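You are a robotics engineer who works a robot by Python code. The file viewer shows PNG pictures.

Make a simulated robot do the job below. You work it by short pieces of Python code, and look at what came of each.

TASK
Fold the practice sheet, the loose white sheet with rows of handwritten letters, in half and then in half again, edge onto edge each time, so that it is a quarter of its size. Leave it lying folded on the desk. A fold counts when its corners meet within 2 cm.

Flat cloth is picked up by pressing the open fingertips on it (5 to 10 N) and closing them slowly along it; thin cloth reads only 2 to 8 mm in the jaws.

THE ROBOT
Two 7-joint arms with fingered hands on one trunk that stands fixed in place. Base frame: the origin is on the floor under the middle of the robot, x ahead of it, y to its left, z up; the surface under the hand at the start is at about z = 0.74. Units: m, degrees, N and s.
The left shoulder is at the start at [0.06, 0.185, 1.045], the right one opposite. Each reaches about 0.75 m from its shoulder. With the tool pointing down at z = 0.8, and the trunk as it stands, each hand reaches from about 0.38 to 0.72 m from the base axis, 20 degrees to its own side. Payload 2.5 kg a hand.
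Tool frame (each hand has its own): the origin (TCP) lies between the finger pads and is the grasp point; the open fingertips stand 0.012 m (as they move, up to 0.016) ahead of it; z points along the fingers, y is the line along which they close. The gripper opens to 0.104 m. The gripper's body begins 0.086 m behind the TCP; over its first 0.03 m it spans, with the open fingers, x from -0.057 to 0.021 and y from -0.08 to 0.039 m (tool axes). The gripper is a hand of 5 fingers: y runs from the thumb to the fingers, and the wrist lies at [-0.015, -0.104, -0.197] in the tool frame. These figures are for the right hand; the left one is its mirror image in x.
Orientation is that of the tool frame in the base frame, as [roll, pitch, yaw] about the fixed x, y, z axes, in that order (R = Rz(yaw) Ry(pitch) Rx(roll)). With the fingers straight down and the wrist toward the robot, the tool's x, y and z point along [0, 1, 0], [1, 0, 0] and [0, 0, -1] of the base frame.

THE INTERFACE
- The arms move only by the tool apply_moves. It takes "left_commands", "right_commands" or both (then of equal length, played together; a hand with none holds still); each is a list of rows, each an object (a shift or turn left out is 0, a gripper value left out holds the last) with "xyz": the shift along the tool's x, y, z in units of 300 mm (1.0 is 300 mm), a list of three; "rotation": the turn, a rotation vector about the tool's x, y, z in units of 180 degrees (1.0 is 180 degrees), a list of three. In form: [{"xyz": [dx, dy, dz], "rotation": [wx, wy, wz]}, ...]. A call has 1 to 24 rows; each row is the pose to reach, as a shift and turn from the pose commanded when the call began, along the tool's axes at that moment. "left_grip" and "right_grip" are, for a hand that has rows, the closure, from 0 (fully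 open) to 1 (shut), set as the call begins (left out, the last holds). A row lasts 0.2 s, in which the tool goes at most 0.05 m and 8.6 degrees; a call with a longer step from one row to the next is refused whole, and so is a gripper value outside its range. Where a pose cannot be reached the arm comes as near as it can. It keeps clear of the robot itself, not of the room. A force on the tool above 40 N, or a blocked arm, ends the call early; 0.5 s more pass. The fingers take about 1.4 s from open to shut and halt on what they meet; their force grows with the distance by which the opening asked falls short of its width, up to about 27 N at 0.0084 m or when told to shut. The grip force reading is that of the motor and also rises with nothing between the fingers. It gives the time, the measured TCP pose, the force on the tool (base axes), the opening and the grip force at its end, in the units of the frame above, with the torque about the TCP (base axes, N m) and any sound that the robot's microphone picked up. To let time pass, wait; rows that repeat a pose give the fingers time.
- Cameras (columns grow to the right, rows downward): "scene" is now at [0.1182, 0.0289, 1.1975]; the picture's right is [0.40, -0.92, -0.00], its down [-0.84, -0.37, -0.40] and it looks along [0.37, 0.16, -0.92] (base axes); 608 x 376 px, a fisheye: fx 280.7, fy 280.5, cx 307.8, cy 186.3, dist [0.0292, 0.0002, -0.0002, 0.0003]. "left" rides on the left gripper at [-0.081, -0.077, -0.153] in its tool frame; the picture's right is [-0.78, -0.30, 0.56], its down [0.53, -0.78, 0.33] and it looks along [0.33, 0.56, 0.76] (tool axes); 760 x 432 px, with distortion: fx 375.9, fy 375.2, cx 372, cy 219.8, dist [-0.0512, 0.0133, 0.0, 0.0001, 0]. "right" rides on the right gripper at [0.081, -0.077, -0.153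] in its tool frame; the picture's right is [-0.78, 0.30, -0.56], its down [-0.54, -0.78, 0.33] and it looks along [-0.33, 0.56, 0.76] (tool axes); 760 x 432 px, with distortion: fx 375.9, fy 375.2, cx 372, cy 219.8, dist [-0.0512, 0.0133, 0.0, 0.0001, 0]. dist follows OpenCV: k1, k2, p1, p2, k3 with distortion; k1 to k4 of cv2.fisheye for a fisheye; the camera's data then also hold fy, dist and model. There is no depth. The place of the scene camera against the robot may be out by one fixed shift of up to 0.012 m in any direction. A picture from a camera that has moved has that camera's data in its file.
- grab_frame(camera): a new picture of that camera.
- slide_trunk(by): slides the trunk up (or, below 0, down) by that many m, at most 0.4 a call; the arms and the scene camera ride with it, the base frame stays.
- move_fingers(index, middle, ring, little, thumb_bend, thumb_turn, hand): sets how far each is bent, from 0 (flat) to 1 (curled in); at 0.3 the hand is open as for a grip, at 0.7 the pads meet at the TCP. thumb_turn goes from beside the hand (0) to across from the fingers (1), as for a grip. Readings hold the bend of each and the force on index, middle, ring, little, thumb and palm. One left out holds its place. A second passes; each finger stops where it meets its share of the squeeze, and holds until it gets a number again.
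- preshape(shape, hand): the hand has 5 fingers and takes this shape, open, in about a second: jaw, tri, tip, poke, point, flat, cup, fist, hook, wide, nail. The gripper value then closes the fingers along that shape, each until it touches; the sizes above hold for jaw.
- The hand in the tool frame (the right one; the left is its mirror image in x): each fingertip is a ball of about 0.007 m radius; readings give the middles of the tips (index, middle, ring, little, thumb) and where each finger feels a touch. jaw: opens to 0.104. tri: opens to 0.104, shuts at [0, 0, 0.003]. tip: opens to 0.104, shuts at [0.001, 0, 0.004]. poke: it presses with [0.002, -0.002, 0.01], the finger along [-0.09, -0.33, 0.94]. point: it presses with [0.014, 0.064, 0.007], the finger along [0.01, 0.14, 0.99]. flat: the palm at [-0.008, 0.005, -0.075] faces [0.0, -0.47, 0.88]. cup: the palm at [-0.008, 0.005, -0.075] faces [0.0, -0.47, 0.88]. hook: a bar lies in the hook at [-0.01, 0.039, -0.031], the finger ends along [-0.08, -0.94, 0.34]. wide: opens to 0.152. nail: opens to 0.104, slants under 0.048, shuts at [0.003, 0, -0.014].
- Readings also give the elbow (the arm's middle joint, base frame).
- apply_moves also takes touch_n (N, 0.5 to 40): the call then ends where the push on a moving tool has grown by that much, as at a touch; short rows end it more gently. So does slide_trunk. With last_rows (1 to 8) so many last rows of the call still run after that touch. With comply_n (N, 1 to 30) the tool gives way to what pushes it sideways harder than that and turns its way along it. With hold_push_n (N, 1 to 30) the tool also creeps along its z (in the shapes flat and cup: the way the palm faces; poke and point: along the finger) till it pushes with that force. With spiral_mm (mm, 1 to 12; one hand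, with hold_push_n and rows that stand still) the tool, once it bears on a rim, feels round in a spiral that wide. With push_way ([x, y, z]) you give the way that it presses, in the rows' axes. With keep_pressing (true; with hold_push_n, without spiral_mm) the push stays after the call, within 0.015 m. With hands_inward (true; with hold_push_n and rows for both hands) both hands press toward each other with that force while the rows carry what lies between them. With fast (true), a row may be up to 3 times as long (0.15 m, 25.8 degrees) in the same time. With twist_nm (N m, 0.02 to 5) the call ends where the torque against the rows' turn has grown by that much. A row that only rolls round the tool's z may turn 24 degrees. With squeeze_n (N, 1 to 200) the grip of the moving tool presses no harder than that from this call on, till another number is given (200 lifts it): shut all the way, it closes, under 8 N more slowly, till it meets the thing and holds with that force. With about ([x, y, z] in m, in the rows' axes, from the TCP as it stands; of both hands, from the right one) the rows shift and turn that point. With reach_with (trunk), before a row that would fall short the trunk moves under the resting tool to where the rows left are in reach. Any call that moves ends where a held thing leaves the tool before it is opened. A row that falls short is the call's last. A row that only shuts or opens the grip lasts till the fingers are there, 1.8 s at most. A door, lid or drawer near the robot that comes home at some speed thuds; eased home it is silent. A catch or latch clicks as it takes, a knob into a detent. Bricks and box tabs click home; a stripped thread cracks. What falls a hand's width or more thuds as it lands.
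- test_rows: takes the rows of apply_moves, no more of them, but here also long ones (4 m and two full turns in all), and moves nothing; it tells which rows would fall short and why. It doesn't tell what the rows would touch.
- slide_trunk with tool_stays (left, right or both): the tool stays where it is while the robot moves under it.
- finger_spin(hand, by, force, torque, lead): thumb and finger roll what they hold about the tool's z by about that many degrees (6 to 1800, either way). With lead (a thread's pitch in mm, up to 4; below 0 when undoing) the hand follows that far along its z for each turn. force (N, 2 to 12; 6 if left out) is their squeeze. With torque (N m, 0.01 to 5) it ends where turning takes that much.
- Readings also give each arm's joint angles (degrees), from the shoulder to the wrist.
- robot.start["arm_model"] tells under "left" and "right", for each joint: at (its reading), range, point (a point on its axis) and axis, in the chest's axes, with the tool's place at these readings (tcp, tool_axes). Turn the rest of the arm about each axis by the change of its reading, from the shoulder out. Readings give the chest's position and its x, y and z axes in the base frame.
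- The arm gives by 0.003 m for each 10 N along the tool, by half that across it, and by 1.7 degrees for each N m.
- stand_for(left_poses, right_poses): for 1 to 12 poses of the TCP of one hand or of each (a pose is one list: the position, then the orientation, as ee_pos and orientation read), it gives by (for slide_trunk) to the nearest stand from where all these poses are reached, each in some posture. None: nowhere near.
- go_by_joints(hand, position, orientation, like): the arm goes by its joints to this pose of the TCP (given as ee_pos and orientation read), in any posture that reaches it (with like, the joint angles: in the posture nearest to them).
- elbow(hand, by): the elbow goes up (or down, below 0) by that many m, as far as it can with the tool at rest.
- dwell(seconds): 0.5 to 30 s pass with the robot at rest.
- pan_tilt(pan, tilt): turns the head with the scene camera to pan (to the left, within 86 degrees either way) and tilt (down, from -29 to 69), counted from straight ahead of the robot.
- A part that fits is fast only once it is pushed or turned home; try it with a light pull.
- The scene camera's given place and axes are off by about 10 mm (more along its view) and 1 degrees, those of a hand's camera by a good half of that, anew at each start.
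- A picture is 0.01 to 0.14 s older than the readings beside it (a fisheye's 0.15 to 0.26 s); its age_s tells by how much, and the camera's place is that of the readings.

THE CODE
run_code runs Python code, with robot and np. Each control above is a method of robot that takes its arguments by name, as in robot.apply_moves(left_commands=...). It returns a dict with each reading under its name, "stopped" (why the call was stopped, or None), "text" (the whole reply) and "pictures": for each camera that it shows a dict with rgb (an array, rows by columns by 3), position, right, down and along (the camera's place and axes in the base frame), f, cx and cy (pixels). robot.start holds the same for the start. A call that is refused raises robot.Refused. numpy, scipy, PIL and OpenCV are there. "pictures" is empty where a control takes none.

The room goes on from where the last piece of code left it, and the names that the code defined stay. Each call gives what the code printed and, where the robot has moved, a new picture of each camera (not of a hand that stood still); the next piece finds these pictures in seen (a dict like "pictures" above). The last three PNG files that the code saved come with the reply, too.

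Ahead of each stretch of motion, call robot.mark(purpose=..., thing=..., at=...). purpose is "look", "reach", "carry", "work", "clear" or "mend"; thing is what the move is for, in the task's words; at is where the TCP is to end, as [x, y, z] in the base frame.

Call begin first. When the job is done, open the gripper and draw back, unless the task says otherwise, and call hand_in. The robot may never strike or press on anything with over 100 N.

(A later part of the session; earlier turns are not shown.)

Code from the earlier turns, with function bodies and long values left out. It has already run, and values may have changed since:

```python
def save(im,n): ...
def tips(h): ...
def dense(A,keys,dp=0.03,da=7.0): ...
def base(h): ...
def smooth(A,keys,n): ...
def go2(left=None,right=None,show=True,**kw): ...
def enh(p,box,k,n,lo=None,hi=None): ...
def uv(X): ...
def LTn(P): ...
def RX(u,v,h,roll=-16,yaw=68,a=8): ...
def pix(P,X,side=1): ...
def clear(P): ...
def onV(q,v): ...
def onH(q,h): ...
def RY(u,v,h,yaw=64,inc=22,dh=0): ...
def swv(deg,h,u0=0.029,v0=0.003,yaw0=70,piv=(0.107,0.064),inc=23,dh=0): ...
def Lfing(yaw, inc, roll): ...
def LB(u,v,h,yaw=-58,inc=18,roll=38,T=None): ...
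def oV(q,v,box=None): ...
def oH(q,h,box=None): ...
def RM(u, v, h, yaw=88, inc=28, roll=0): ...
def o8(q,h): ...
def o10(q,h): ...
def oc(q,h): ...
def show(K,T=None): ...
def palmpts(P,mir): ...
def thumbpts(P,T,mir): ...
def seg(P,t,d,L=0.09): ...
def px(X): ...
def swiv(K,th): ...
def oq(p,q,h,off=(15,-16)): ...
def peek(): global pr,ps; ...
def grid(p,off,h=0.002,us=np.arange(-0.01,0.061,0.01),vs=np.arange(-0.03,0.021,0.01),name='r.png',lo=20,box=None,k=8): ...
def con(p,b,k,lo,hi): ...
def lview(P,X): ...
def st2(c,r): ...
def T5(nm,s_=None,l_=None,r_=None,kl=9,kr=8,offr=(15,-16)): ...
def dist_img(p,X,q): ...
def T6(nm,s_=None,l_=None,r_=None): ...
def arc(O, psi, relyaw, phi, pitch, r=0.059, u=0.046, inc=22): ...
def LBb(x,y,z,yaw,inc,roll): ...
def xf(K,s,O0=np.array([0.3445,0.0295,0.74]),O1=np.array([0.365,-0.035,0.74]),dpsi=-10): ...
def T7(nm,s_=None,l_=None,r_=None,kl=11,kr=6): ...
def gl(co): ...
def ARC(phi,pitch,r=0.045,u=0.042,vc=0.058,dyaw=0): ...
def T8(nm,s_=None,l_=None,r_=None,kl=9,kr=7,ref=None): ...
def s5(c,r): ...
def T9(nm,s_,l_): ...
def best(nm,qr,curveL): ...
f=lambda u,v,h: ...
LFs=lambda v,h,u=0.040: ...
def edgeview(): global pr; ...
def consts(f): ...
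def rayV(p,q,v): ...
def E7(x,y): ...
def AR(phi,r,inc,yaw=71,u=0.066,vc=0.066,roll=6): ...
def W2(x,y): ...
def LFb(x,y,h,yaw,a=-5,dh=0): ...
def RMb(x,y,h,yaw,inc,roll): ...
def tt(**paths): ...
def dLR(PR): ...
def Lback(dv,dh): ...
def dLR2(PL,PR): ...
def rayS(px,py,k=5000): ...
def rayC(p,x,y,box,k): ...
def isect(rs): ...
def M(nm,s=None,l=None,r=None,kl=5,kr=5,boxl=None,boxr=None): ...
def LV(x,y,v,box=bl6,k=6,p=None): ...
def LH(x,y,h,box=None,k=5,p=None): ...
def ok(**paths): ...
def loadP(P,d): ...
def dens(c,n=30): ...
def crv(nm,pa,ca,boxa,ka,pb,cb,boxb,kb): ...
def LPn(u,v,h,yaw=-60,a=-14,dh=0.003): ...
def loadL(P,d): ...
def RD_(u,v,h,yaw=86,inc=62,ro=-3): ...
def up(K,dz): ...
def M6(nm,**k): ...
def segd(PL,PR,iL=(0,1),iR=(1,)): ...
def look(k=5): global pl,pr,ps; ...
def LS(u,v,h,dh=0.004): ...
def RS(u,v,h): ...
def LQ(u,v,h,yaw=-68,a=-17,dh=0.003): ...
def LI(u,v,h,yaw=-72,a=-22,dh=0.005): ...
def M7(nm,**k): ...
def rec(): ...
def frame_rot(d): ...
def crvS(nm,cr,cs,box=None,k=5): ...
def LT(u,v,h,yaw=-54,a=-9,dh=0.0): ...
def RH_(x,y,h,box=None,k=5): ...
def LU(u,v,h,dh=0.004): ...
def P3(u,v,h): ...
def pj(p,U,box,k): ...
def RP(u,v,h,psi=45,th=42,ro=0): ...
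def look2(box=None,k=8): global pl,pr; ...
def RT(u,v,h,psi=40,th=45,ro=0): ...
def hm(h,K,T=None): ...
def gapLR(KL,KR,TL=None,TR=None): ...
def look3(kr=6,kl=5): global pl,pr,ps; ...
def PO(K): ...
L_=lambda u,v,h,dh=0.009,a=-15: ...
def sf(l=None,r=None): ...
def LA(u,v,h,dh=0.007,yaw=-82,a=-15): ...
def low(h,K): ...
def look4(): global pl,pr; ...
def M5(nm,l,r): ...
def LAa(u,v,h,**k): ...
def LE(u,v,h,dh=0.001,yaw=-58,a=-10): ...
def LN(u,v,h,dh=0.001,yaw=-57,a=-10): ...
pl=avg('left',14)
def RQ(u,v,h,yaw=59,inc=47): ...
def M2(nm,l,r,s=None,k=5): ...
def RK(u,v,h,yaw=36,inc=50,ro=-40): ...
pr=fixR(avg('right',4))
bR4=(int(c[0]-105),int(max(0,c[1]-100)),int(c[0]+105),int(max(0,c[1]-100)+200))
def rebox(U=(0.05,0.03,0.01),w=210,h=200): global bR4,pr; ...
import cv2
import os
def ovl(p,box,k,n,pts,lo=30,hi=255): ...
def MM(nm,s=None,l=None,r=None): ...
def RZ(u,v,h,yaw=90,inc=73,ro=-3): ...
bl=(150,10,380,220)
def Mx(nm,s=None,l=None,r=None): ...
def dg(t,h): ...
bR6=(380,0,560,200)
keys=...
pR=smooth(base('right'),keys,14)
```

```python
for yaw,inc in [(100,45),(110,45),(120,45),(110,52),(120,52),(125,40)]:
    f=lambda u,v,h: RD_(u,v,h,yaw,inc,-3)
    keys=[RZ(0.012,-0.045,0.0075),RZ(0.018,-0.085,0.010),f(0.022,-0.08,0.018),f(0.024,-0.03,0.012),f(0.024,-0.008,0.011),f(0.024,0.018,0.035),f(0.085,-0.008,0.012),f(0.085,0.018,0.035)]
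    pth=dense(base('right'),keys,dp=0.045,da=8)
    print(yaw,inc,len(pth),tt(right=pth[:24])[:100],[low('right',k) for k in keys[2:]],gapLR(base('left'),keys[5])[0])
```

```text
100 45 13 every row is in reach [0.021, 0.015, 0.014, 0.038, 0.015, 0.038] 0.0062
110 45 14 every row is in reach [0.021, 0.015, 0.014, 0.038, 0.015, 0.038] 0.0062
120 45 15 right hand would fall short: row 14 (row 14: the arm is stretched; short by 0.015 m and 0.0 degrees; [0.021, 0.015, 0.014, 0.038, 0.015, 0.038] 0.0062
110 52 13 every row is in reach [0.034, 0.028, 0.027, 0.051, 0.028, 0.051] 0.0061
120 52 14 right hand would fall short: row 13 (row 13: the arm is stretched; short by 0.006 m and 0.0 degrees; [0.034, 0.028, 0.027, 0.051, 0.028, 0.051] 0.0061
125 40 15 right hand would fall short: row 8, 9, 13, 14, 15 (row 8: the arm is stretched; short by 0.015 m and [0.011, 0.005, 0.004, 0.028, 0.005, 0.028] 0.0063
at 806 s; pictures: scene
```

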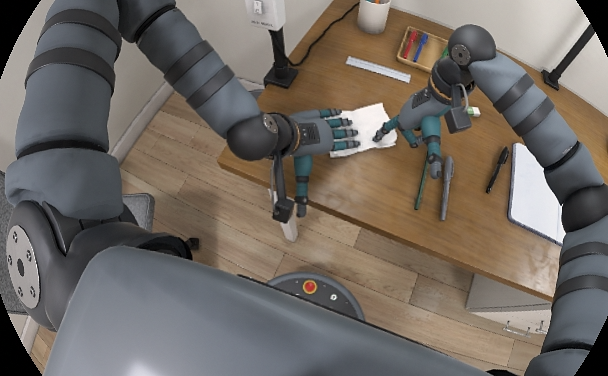

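```python
def RB(u,v,h,yaw=103,inc=52,ro=-3): return RD_(u,v,h,yaw,inc,ro)
keys=[RZ(0.011,-0.042,0.0074),RZ(0.012,-0.055,0.0085),RZ(0.016,-0.072,0.0095),RZ(0.019,-0.086,0.013)]
pR=smooth(base('right'),keys,10)
pR+=smooth(pR[-1],[RD_(0.023,-0.088,0.016,97,62,-3),RB(0.026,-0.066,0.018)],9)
ok(right=pR)
print(min(low('right',k) for k in pR))
robot.mark(purpose='reach',thing='practice sheet',at=list(map(float,pR[-1][0])))
r=go2(right=pR)
rebox((0.03,-0.02,0.03),230,220)
look3(kr=5)
```

```text
0.034
stopped: None t 810.6 chest [0.0044, 0.0, 1.0524]
right [0.4966, -0.1018, 0.7627] [-166.8, 2.0, -164.7] F [0.0, -0.6, -0.5] w 0.0987 g 0.0 ff [0.0, 0.0, 0.0, 0.0, 0.0, 0.0] q [68.7, 26.1, -66.1, 66.5, -91.6, 84.5, 109.6]
(353, 0, 583, 220)
R [[0.0265, -0.0672, 0.0176]] L [[0.0179, 0.0107, 0.0074], [0.0428, 0.006, 0.0071]]
at 811 s; pictures: scene, right, r.png, s.png, l.png
```

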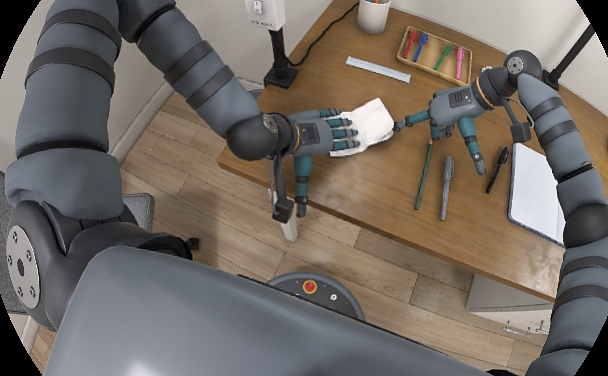

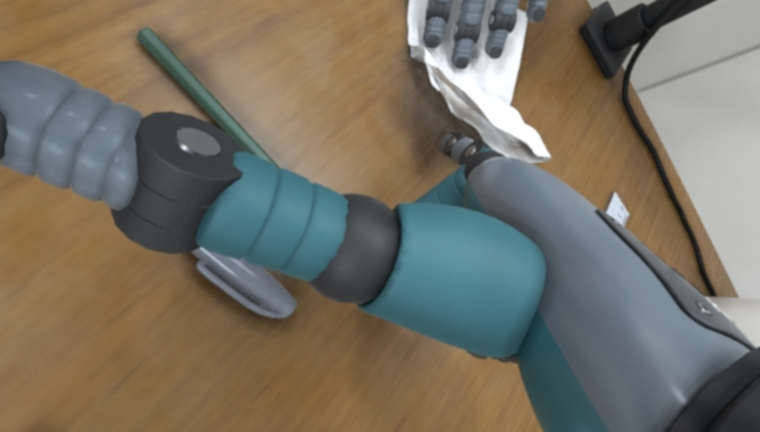

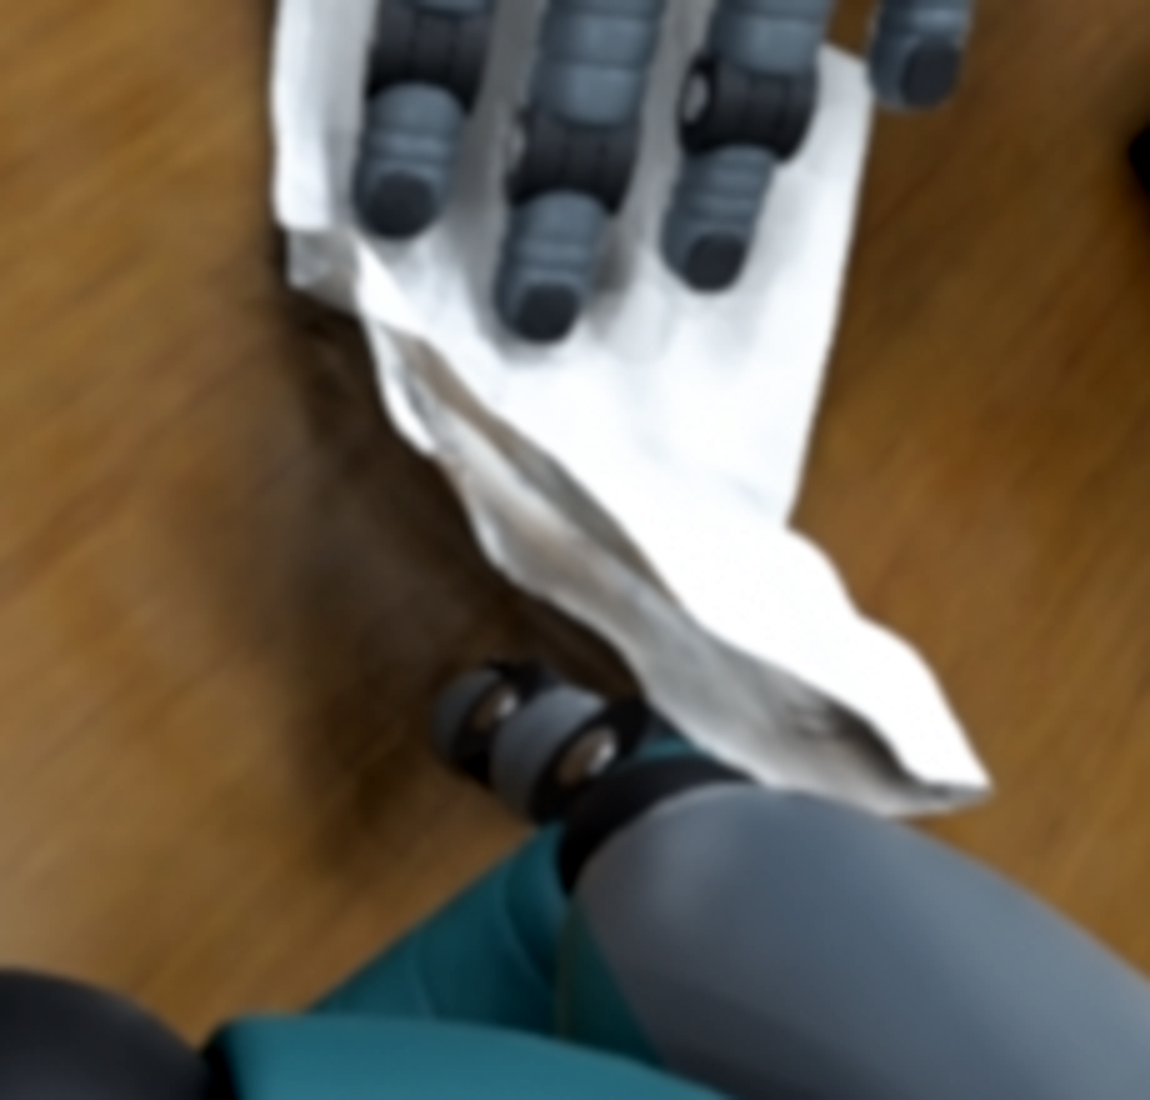

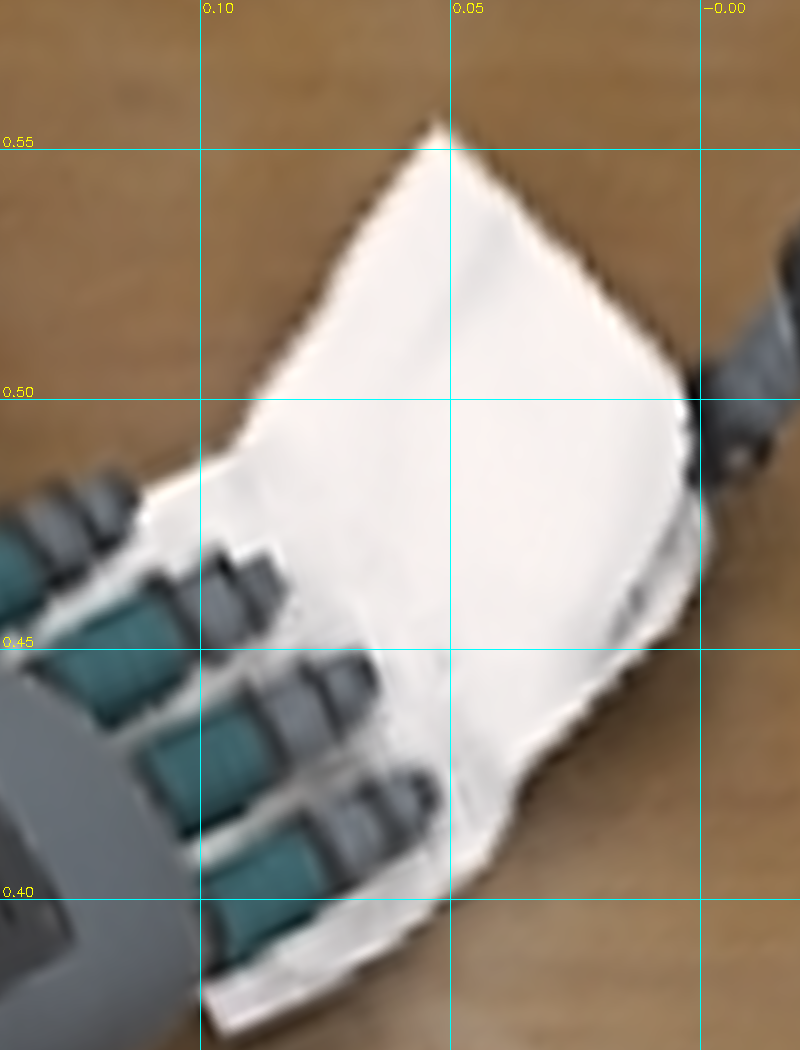

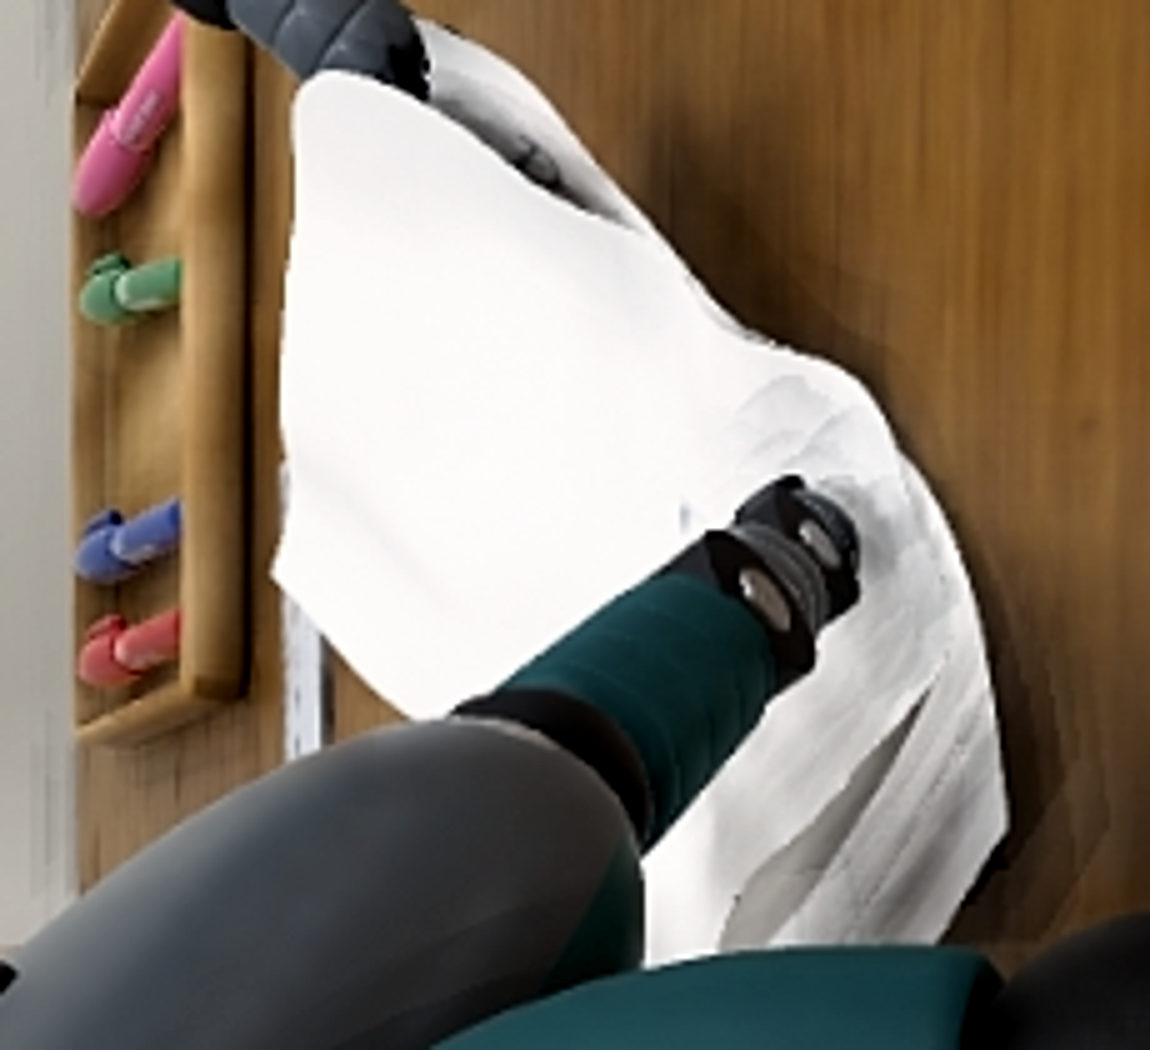

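```python
def arcp(phi,r,u,v0=0.0,h0=0.003,off=0.0085):
    t=np.radians(phi); return (u,v0-r*np.cos(t)-off*np.sin(t),h0+r*np.sin(t)-off*np.cos(t))
way=[(0.029,-0.052,0.020)]+[arcp(ph,0.051,0.032,-0.002) for ph in (45,60,75,90,102)]
print(np.round(way,3))
pR=smooth(base('right'),[RB(*w) for w in way],16)
ok(right=pR)
print(min(gapLR(base('left'),b) for b in pR))
robot.mark(purpose='work',thing='practice sheet',at=list(map(float,pR[-1][0])))
r=go2(right=pR)
rebox((0.04,0.01,0.03),230,220)
look3(kr=5)
```

```text
[[ 0.029 -0.052  0.02 ]
 [ 0.032 -0.044  0.033]
 [ 0.032 -0.035  0.043]
 [ 0.032 -0.023  0.05 ]
 [ 0.032 -0.011  0.054]
 [ 0.032  0.     0.055]]
(np.float64(0.027), [0.059, 0.021, 0.025], [0.032, 0.0, 0.055])
stopped: None t 814.2 chest [0.0043, 0.0002, 1.0524]
right [0.457, -0.0455, 0.8] [-166.7, 1.9, -164.8] F [-0.5, -0.1, 0.0] w 0.0987 g 0.1 ff [0.0, 0.0, 0.1, 0.0, 0.0, 0.0] q [70.6, 24.5, -66.5, 80.6, -92.3, 85.7, 125.8]
(317, 37, 547, 257)
R [[0.0317, 0.0014, 0.0546]] L [[0.0177, 0.0109, 0.0072], [0.0428, 0.0054, 0.0071]]
at 814 s; pictures: scene, right, r.png, s.png, l.png
```

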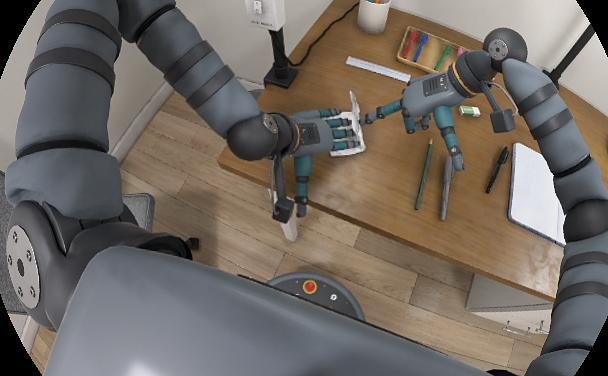

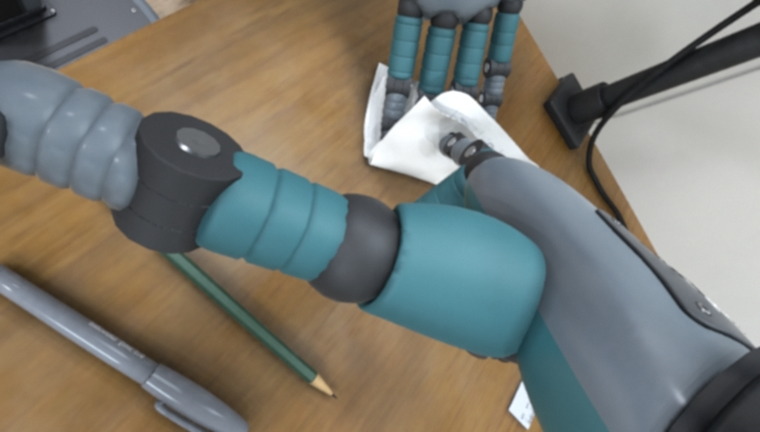

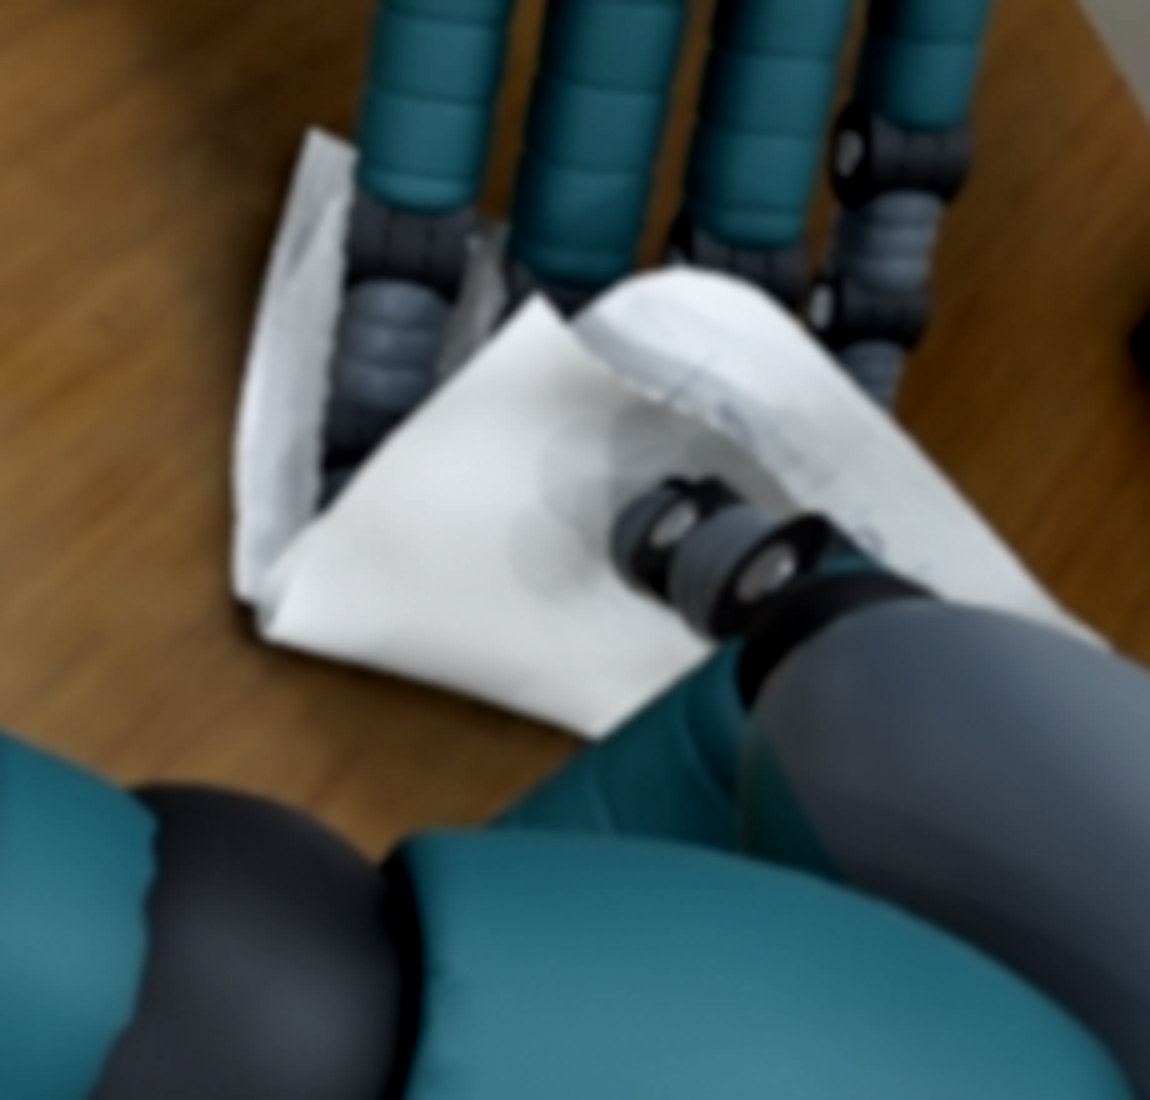

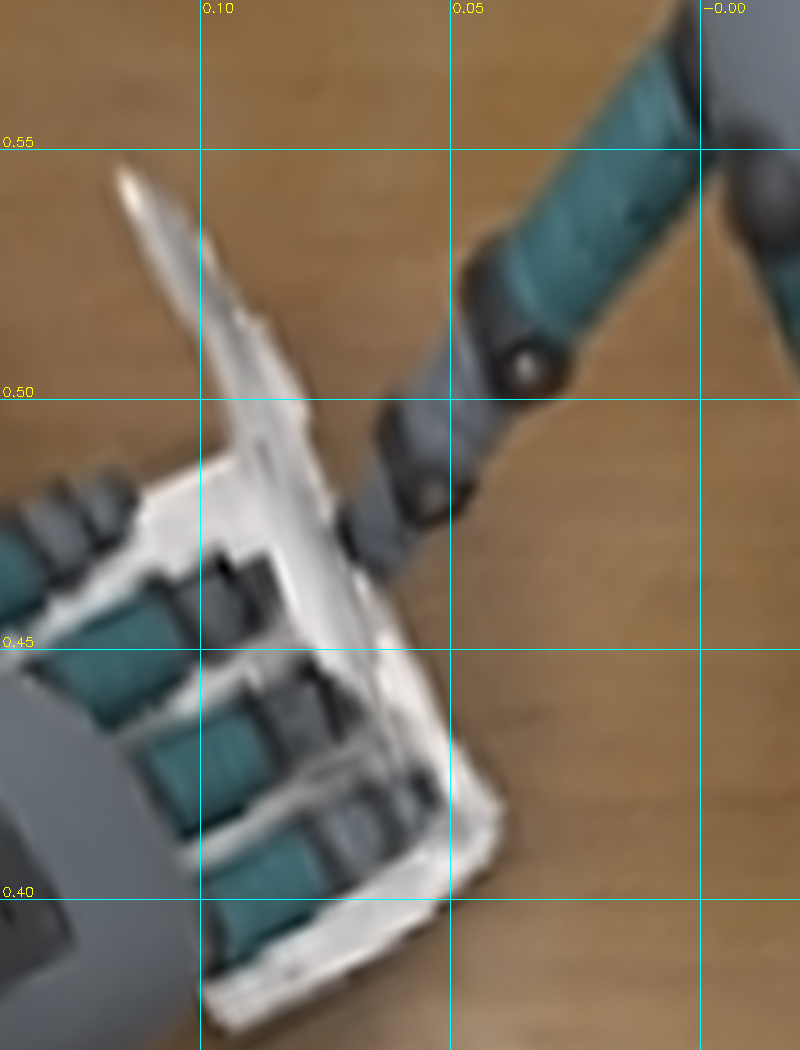

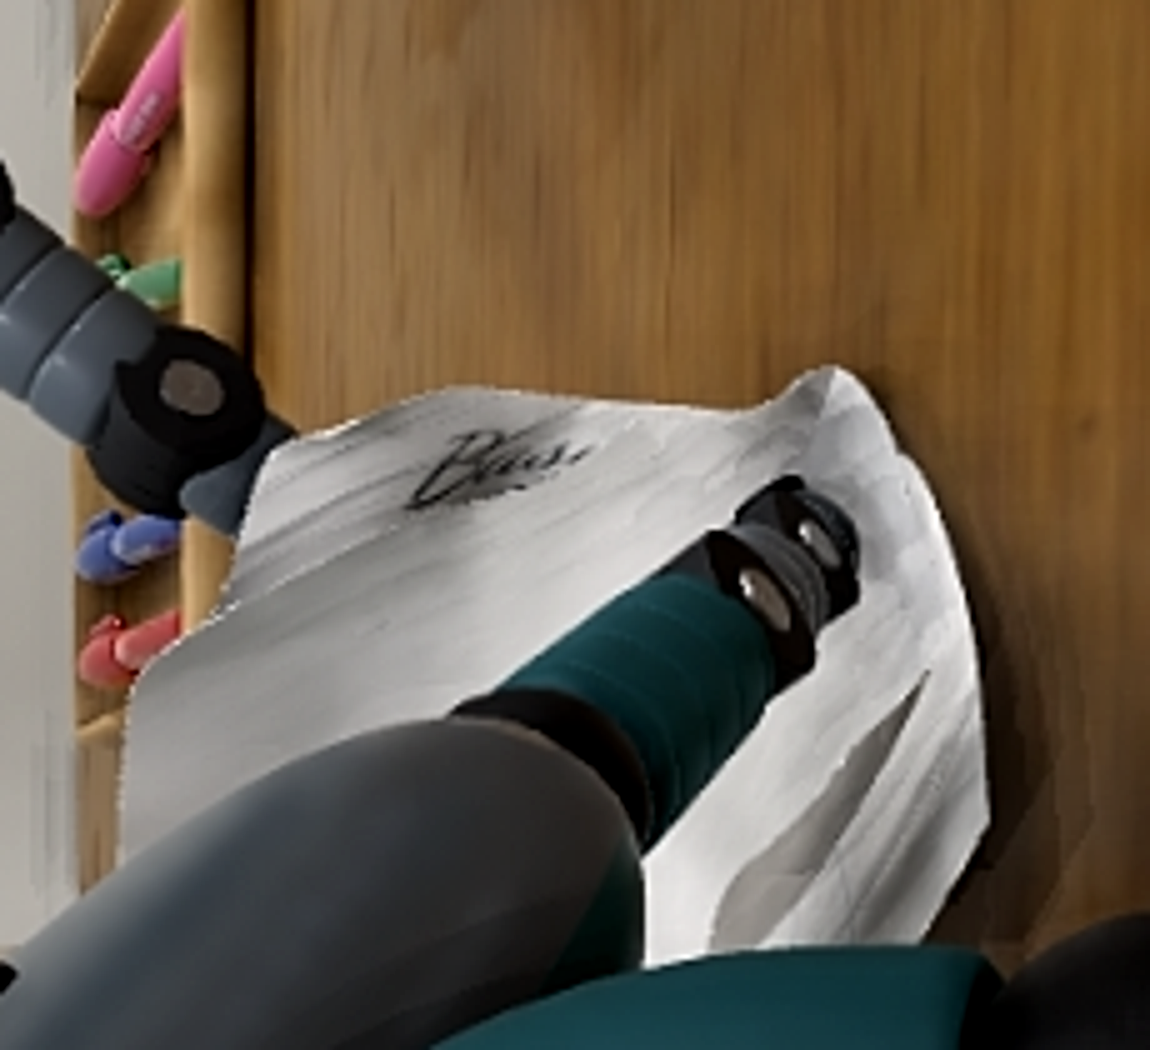

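```python
Mx('hinge near',l=(835,365),r=(265,635)); Mx('hinge near',l=(835,365),r=(265,635),s=(503,815))
Mx('kink B',l=(905,455),r=(240,595))
Mx('LL',l=(275,450),r=(538,293))
Mx('LR',l=(990,822),r=(312,127),s=(232,1032))
crv('UL',pl,[(405,510),(330,550),(250,597),(190,635),(145,675),(128,710),(120,800)],bl,5,pr,[(500,400),(575,318),(620,287),(690,267),(760,290),(810,335),(900,425),(1060,605)],bR4,5)
crv('LLnear',pl,[(800,385),(750,412),(640,405),(540,395),(450,388),(390,410),(330,432)],bl,5,pr,[(265,635),(285,560),(320,510),(400,425),(470,355),(538,293)],bR4,5)
for q in [(265,635),(400,672),(595,740)]:
    o,d=rayC(pr,*q,bR4,5); print([ (np.ravel(uv(o+d*(0.74+h-o[2])/d[2]))*1000).round().tolist() for h in (0.002,0.006,0.01)])
enh(pl,(290,65,350,125),16,'l.png',100,255); enh(pr,(350,125,410,185),16,'r.png',60,255)
```

```text
hinge near [0.0034, -0.0049, 0.0058] [0.002, 0.002]
hinge near [0.0027, -0.0037, 0.0051] [0.0022, 0.0017, 0.0029]
kink B [0.0055, 0.0043, -0.0026] [0.0003, 0.0003]
LL [0.0052, 0.0205, 0.067] [0.0014, 0.0014]
LR [-0.0007, 0.069, 0.0146] [0.0023, 0.0008, 0.0028]
UL [[0.0125, 0.0185, 0.0547, 0.0001], [0.0146, 0.0233, 0.0619, 0.0], [0.019, 0.0261, 0.0686, 0.0001], [0.0241, 0.0265, 0.0731, 0.0], [0.0316, 0.0244, 0.0758, 0.0], [0.0397, 0.021, 0.0759, 0.0], [0.0591, 0.015, 0.0738, 0.0]]
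LLnear [[0.0043, -0.0038, 0.0086, 0.0], [0.003, 0.0054, 0.018, 0.0], [0.0021, 0.0093, 0.0317, 0.0001], [0.0015, 0.0118, 0.043, 0.0], [0.0013, 0.0136, 0.0521, 0.0001], [0.0027, 0.0168, 0.0579, 0.0], [0.0042, 0.0196, 0.0635, 0.0001]]
[[8.0, -2.0, 2.0], [5.0, -4.0, 6.0], [3.0, -6.0, 10.0]]
[[31.0, -3.0, 2.0], [28.0, -4.0, 6.0], [26.0, -6.0, 10.0]]
[[69.0, -5.0, 2.0], [65.0, -7.0, 6.0], [62.0, -8.0, 10.0]]
at 814 s; pictures: l.png, r.png
```

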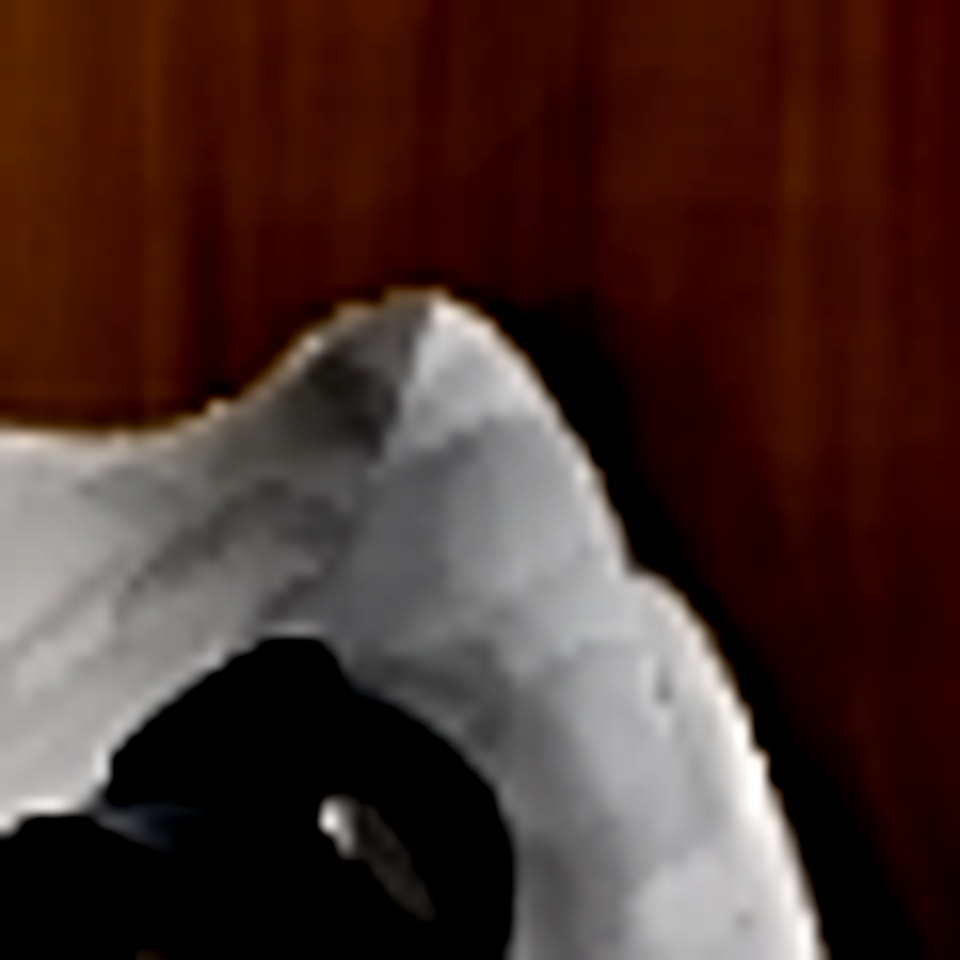

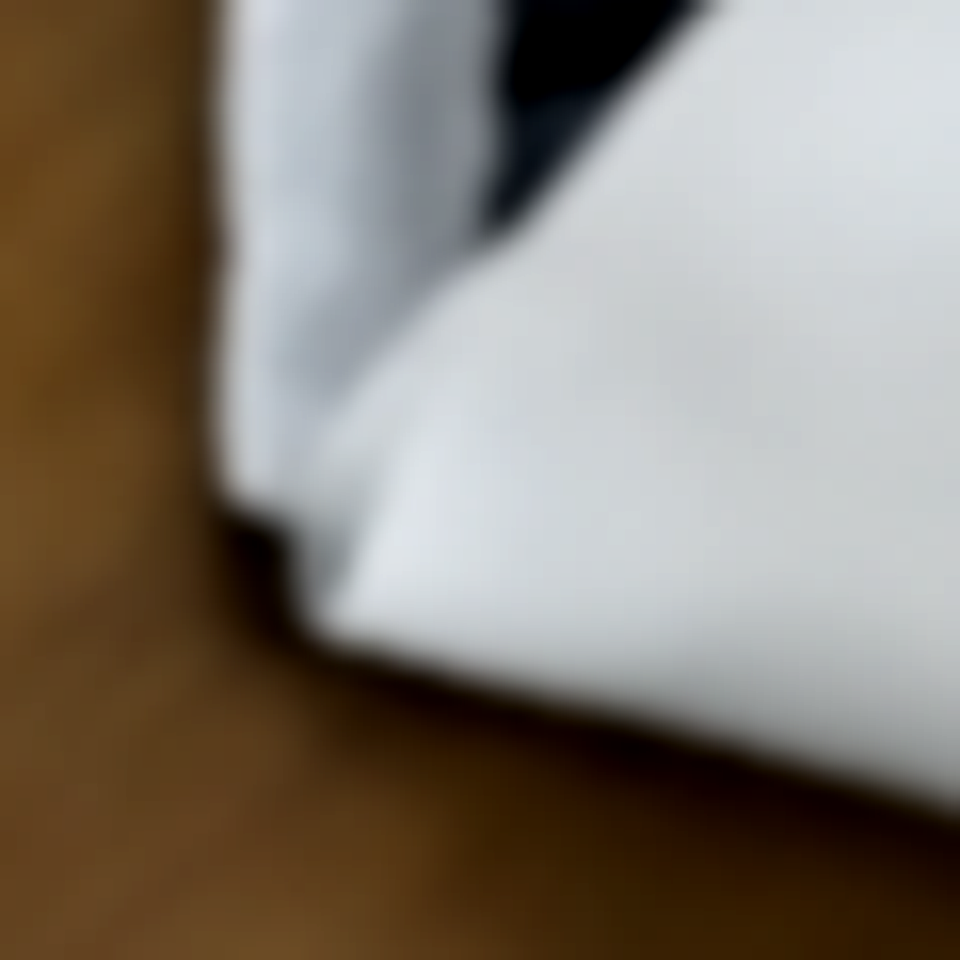

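```python
def avgf(cam,n):
    ims=[]
    for i in range(n):
        r=robot.grab_frame(camera=cam); p=r['pictures'][cam]; ims.append(p['rgb'].astype(np.float32))
    return np.mean(ims,0),p
fr,_=avgf('right',24); fl,_=avgf('left',16)
def zoomf(f,box,k,lo,hi,n,sharp=0):
    im=f[box[1]:box[3],box[0]:box[2]]
    im=cv2.resize(im,None,fx=k,fy=k,interpolation=cv2.INTER_LANCZOS4)
    if sharp: im=im+sharp*(im-cv2.GaussianBlur(im,(0,0),2.0*k))
    save(np.clip((im-lo)/(hi-lo)*255,0,255).astype(np.uint8),n)
print(fr[95:125,440:480].mean(2).round().astype(int)[::2,::2])
zoomf(fr,(415,80,505,150),12,150,245,'r.png',1.0)
zoomf(fl,(165,100,245,190),12,130,215,'l.png',0.8)
```

```text
[[217 240 240 242 244 245 247 249 249 249 249 248 247 235 192 103  58  58  61  63]
 [243 241 235 236 240 241 243 246 248 248 248 248 247 247 246 210 123  55  56  70]
 [241 238 235 235 239 241 240 241 243 246 248 247 247 247 246 245 220 132  68  81]
 [231 235 237 237 237 241 242 241 240 241 243 246 246 246 245 245 245 225 152  77]
 [209 224 233 238 239 239 242 243 242 240 240 241 243 243 244 244 243 242 223 134]
 [190 203 218 229 238 240 241 243 242 242 241 240 240 240 240 241 241 241 240 216]
 [187 190 198 206 217 229 236 240 243 241 240 241 241 240 238 238 238 239 239 239]
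 [181 186 192 196 203 208 213 223 232 234 240 242 241 240 238 237 237 235 235 236]
 [182 181 181 187 195 202 206 205 203 219 234 241 241 240 238 236 235 235 233 232]
 [182 193 186 183 186 193 196 196 203 207 210 222 235 239 237 234 232 232 231 229]
 [175 176 178 193 197 182 175 187 201 207 207 207 215 226 231 233 230 228 228 227]
 [170 163 155 156 168 164 185 187 190 199 195 191 203 209 216 224 224 222 222 225]
 [163 152 146 143 145 150 167 178 178 190 182 167 184 201 203 206 207 208 211 217]
 [161 154 149 147 146 150 154 156 159 178 188 169 167 183 194 196 199 203 204 208]
 [163 158 155 154 153 153 154 157 154 150 158 167 171 169 186 187 191 202 203 203]]
at 814 s; pictures: r.png, l.png
```

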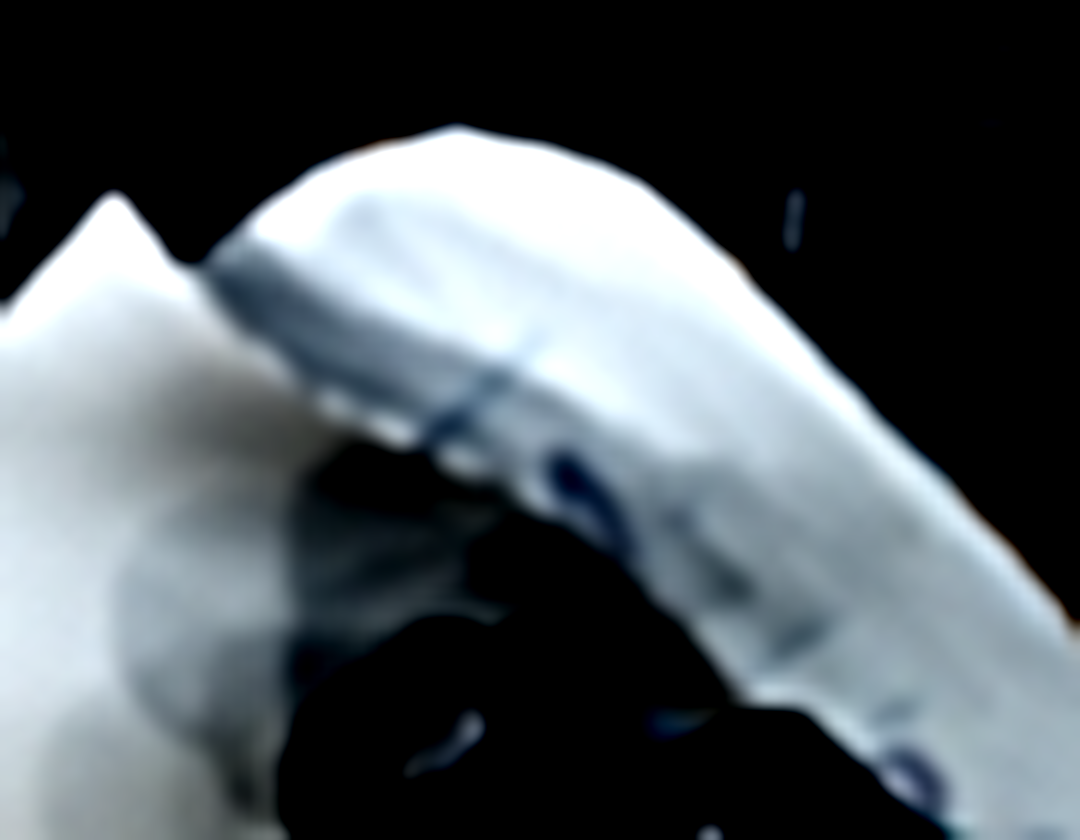

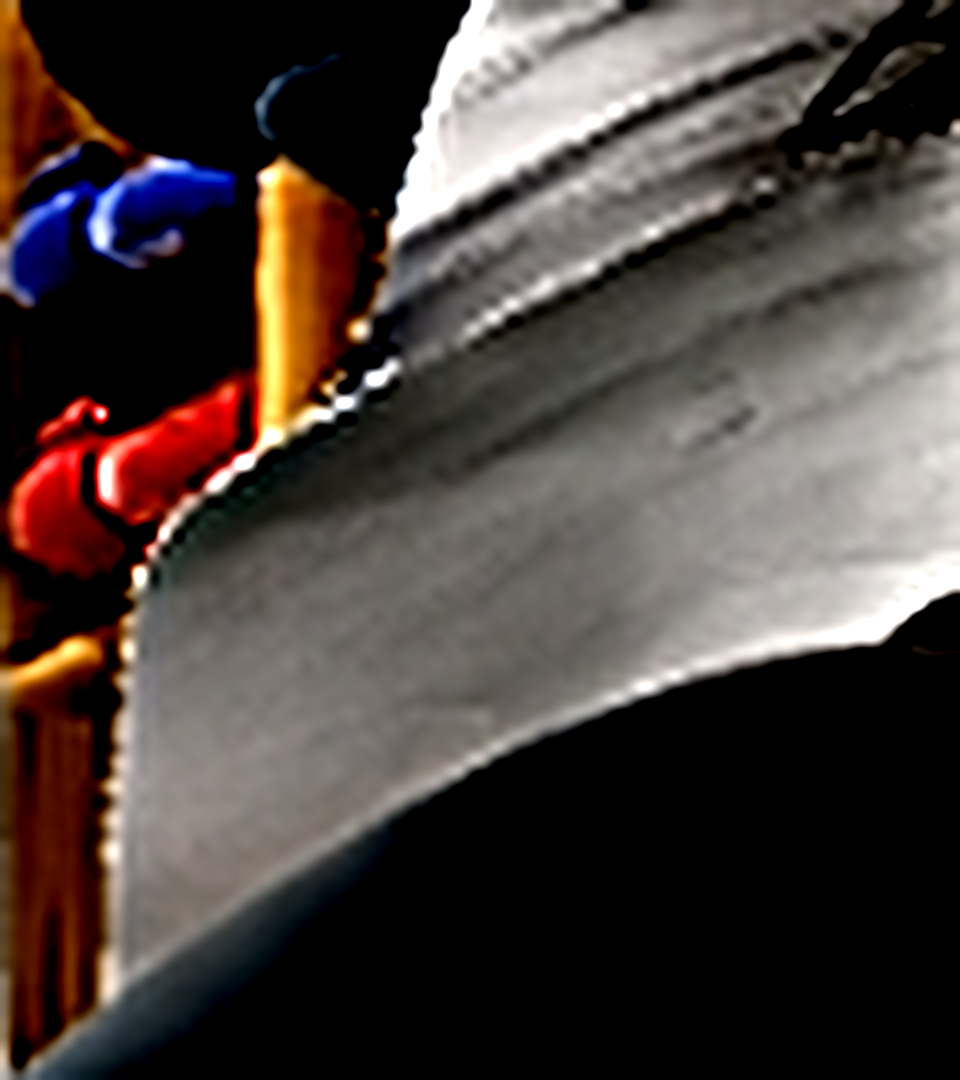

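```python
ims=[]
for n in ['r1','r2','l3','r4','l4','r5']:
    im=globals()[n]['rgb'].copy(); cv2.putText(im,n,(10,30),0,1,(255,0,0),2); ims.append(im)
save(np.vstack([np.hstack(ims[0:2]),np.hstack(ims[2:4]),np.hstack(ims[4:6])]),'a.png')
```

```text
at 814 s; pictures: a.png
```

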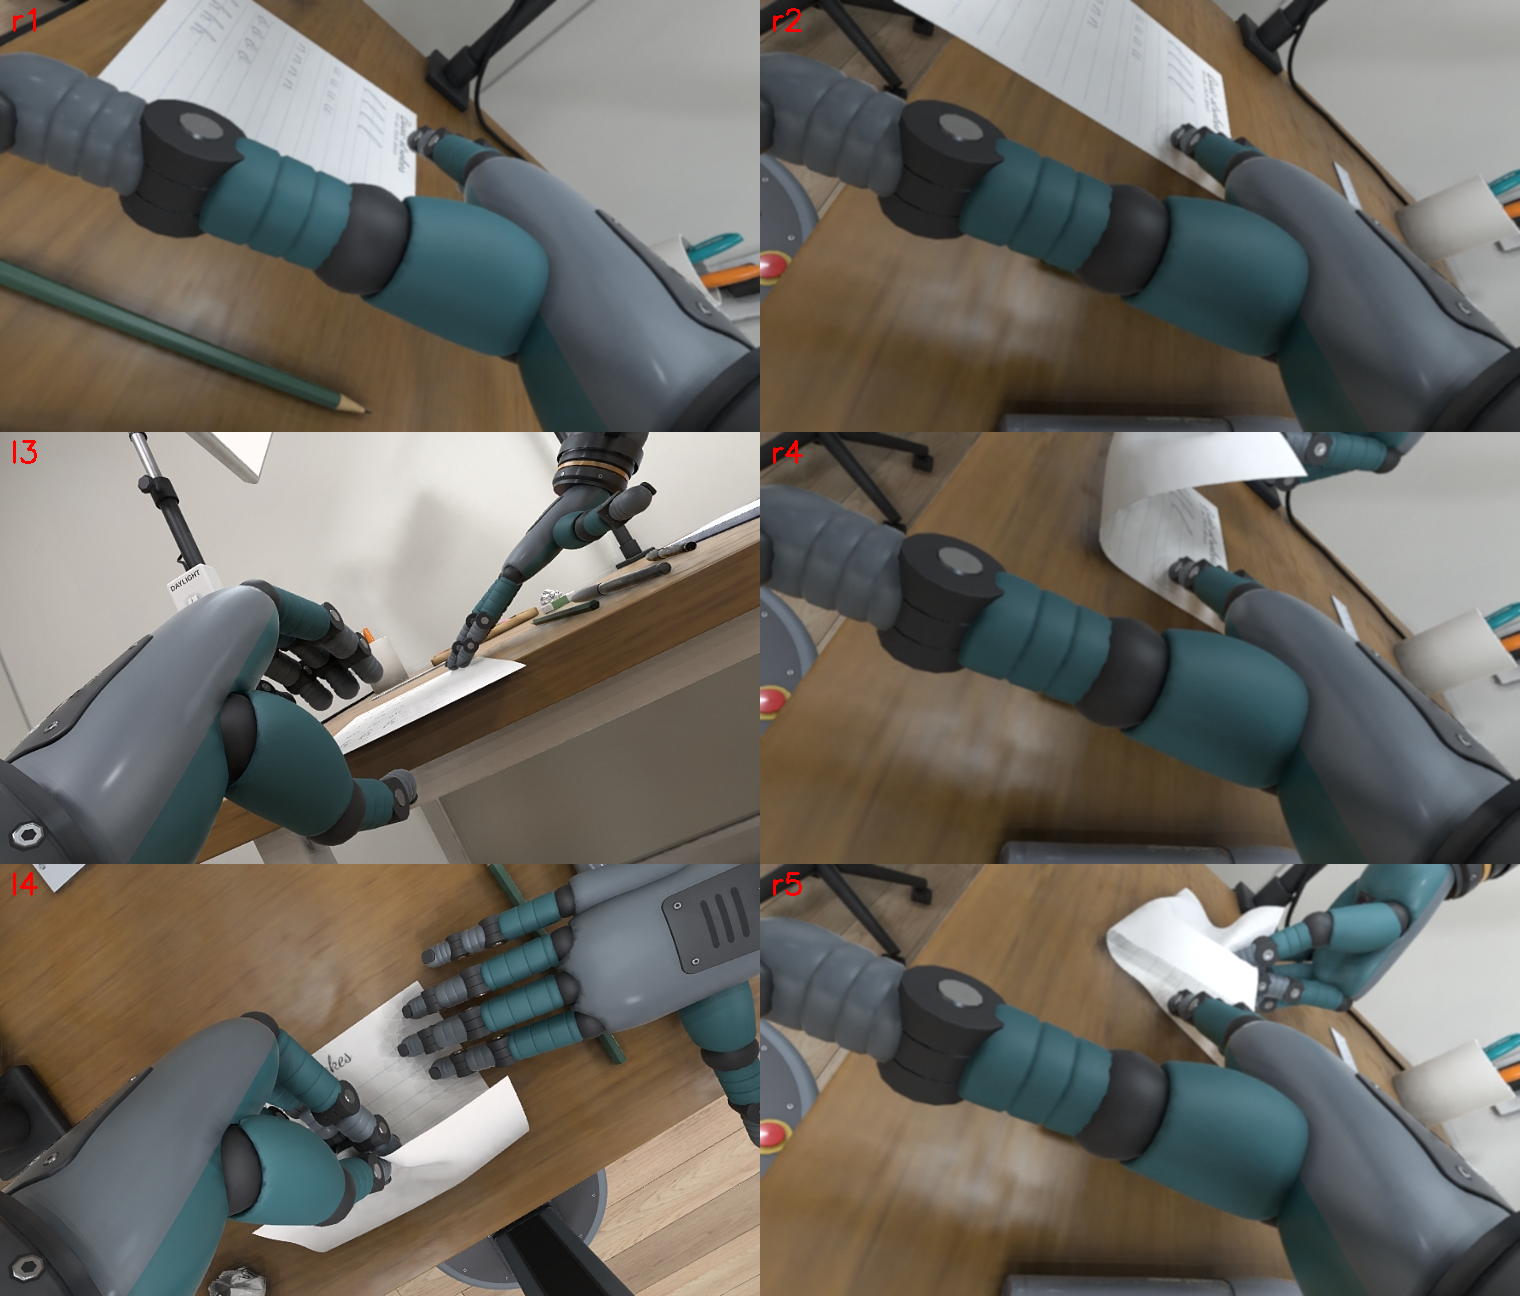

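```python
g=fr.mean(2)
box=(420,82,495,135)
im=cv2.resize(g[box[1]:box[3],box[0]:box[2]],None,fx=14,fy=14,interpolation=cv2.INTER_CUBIC)
a=np.clip((im-222)/(251-222)*255,0,255).astype(np.uint8)
save(np.dstack([a]*3),'r.png')
print(sorted(os.listdir('pics'))[-10:],len(os.listdir('pics')))
```

```text
['995_scene.json', '995_scene.png', '996_scene.json', '996_scene.png', '997_scene.json', '997_scene.png', '998_scene.json', '998_scene.png', '999_scene.json', '999_scene.png'] 15422
at 814 s; pictures: r.png
```

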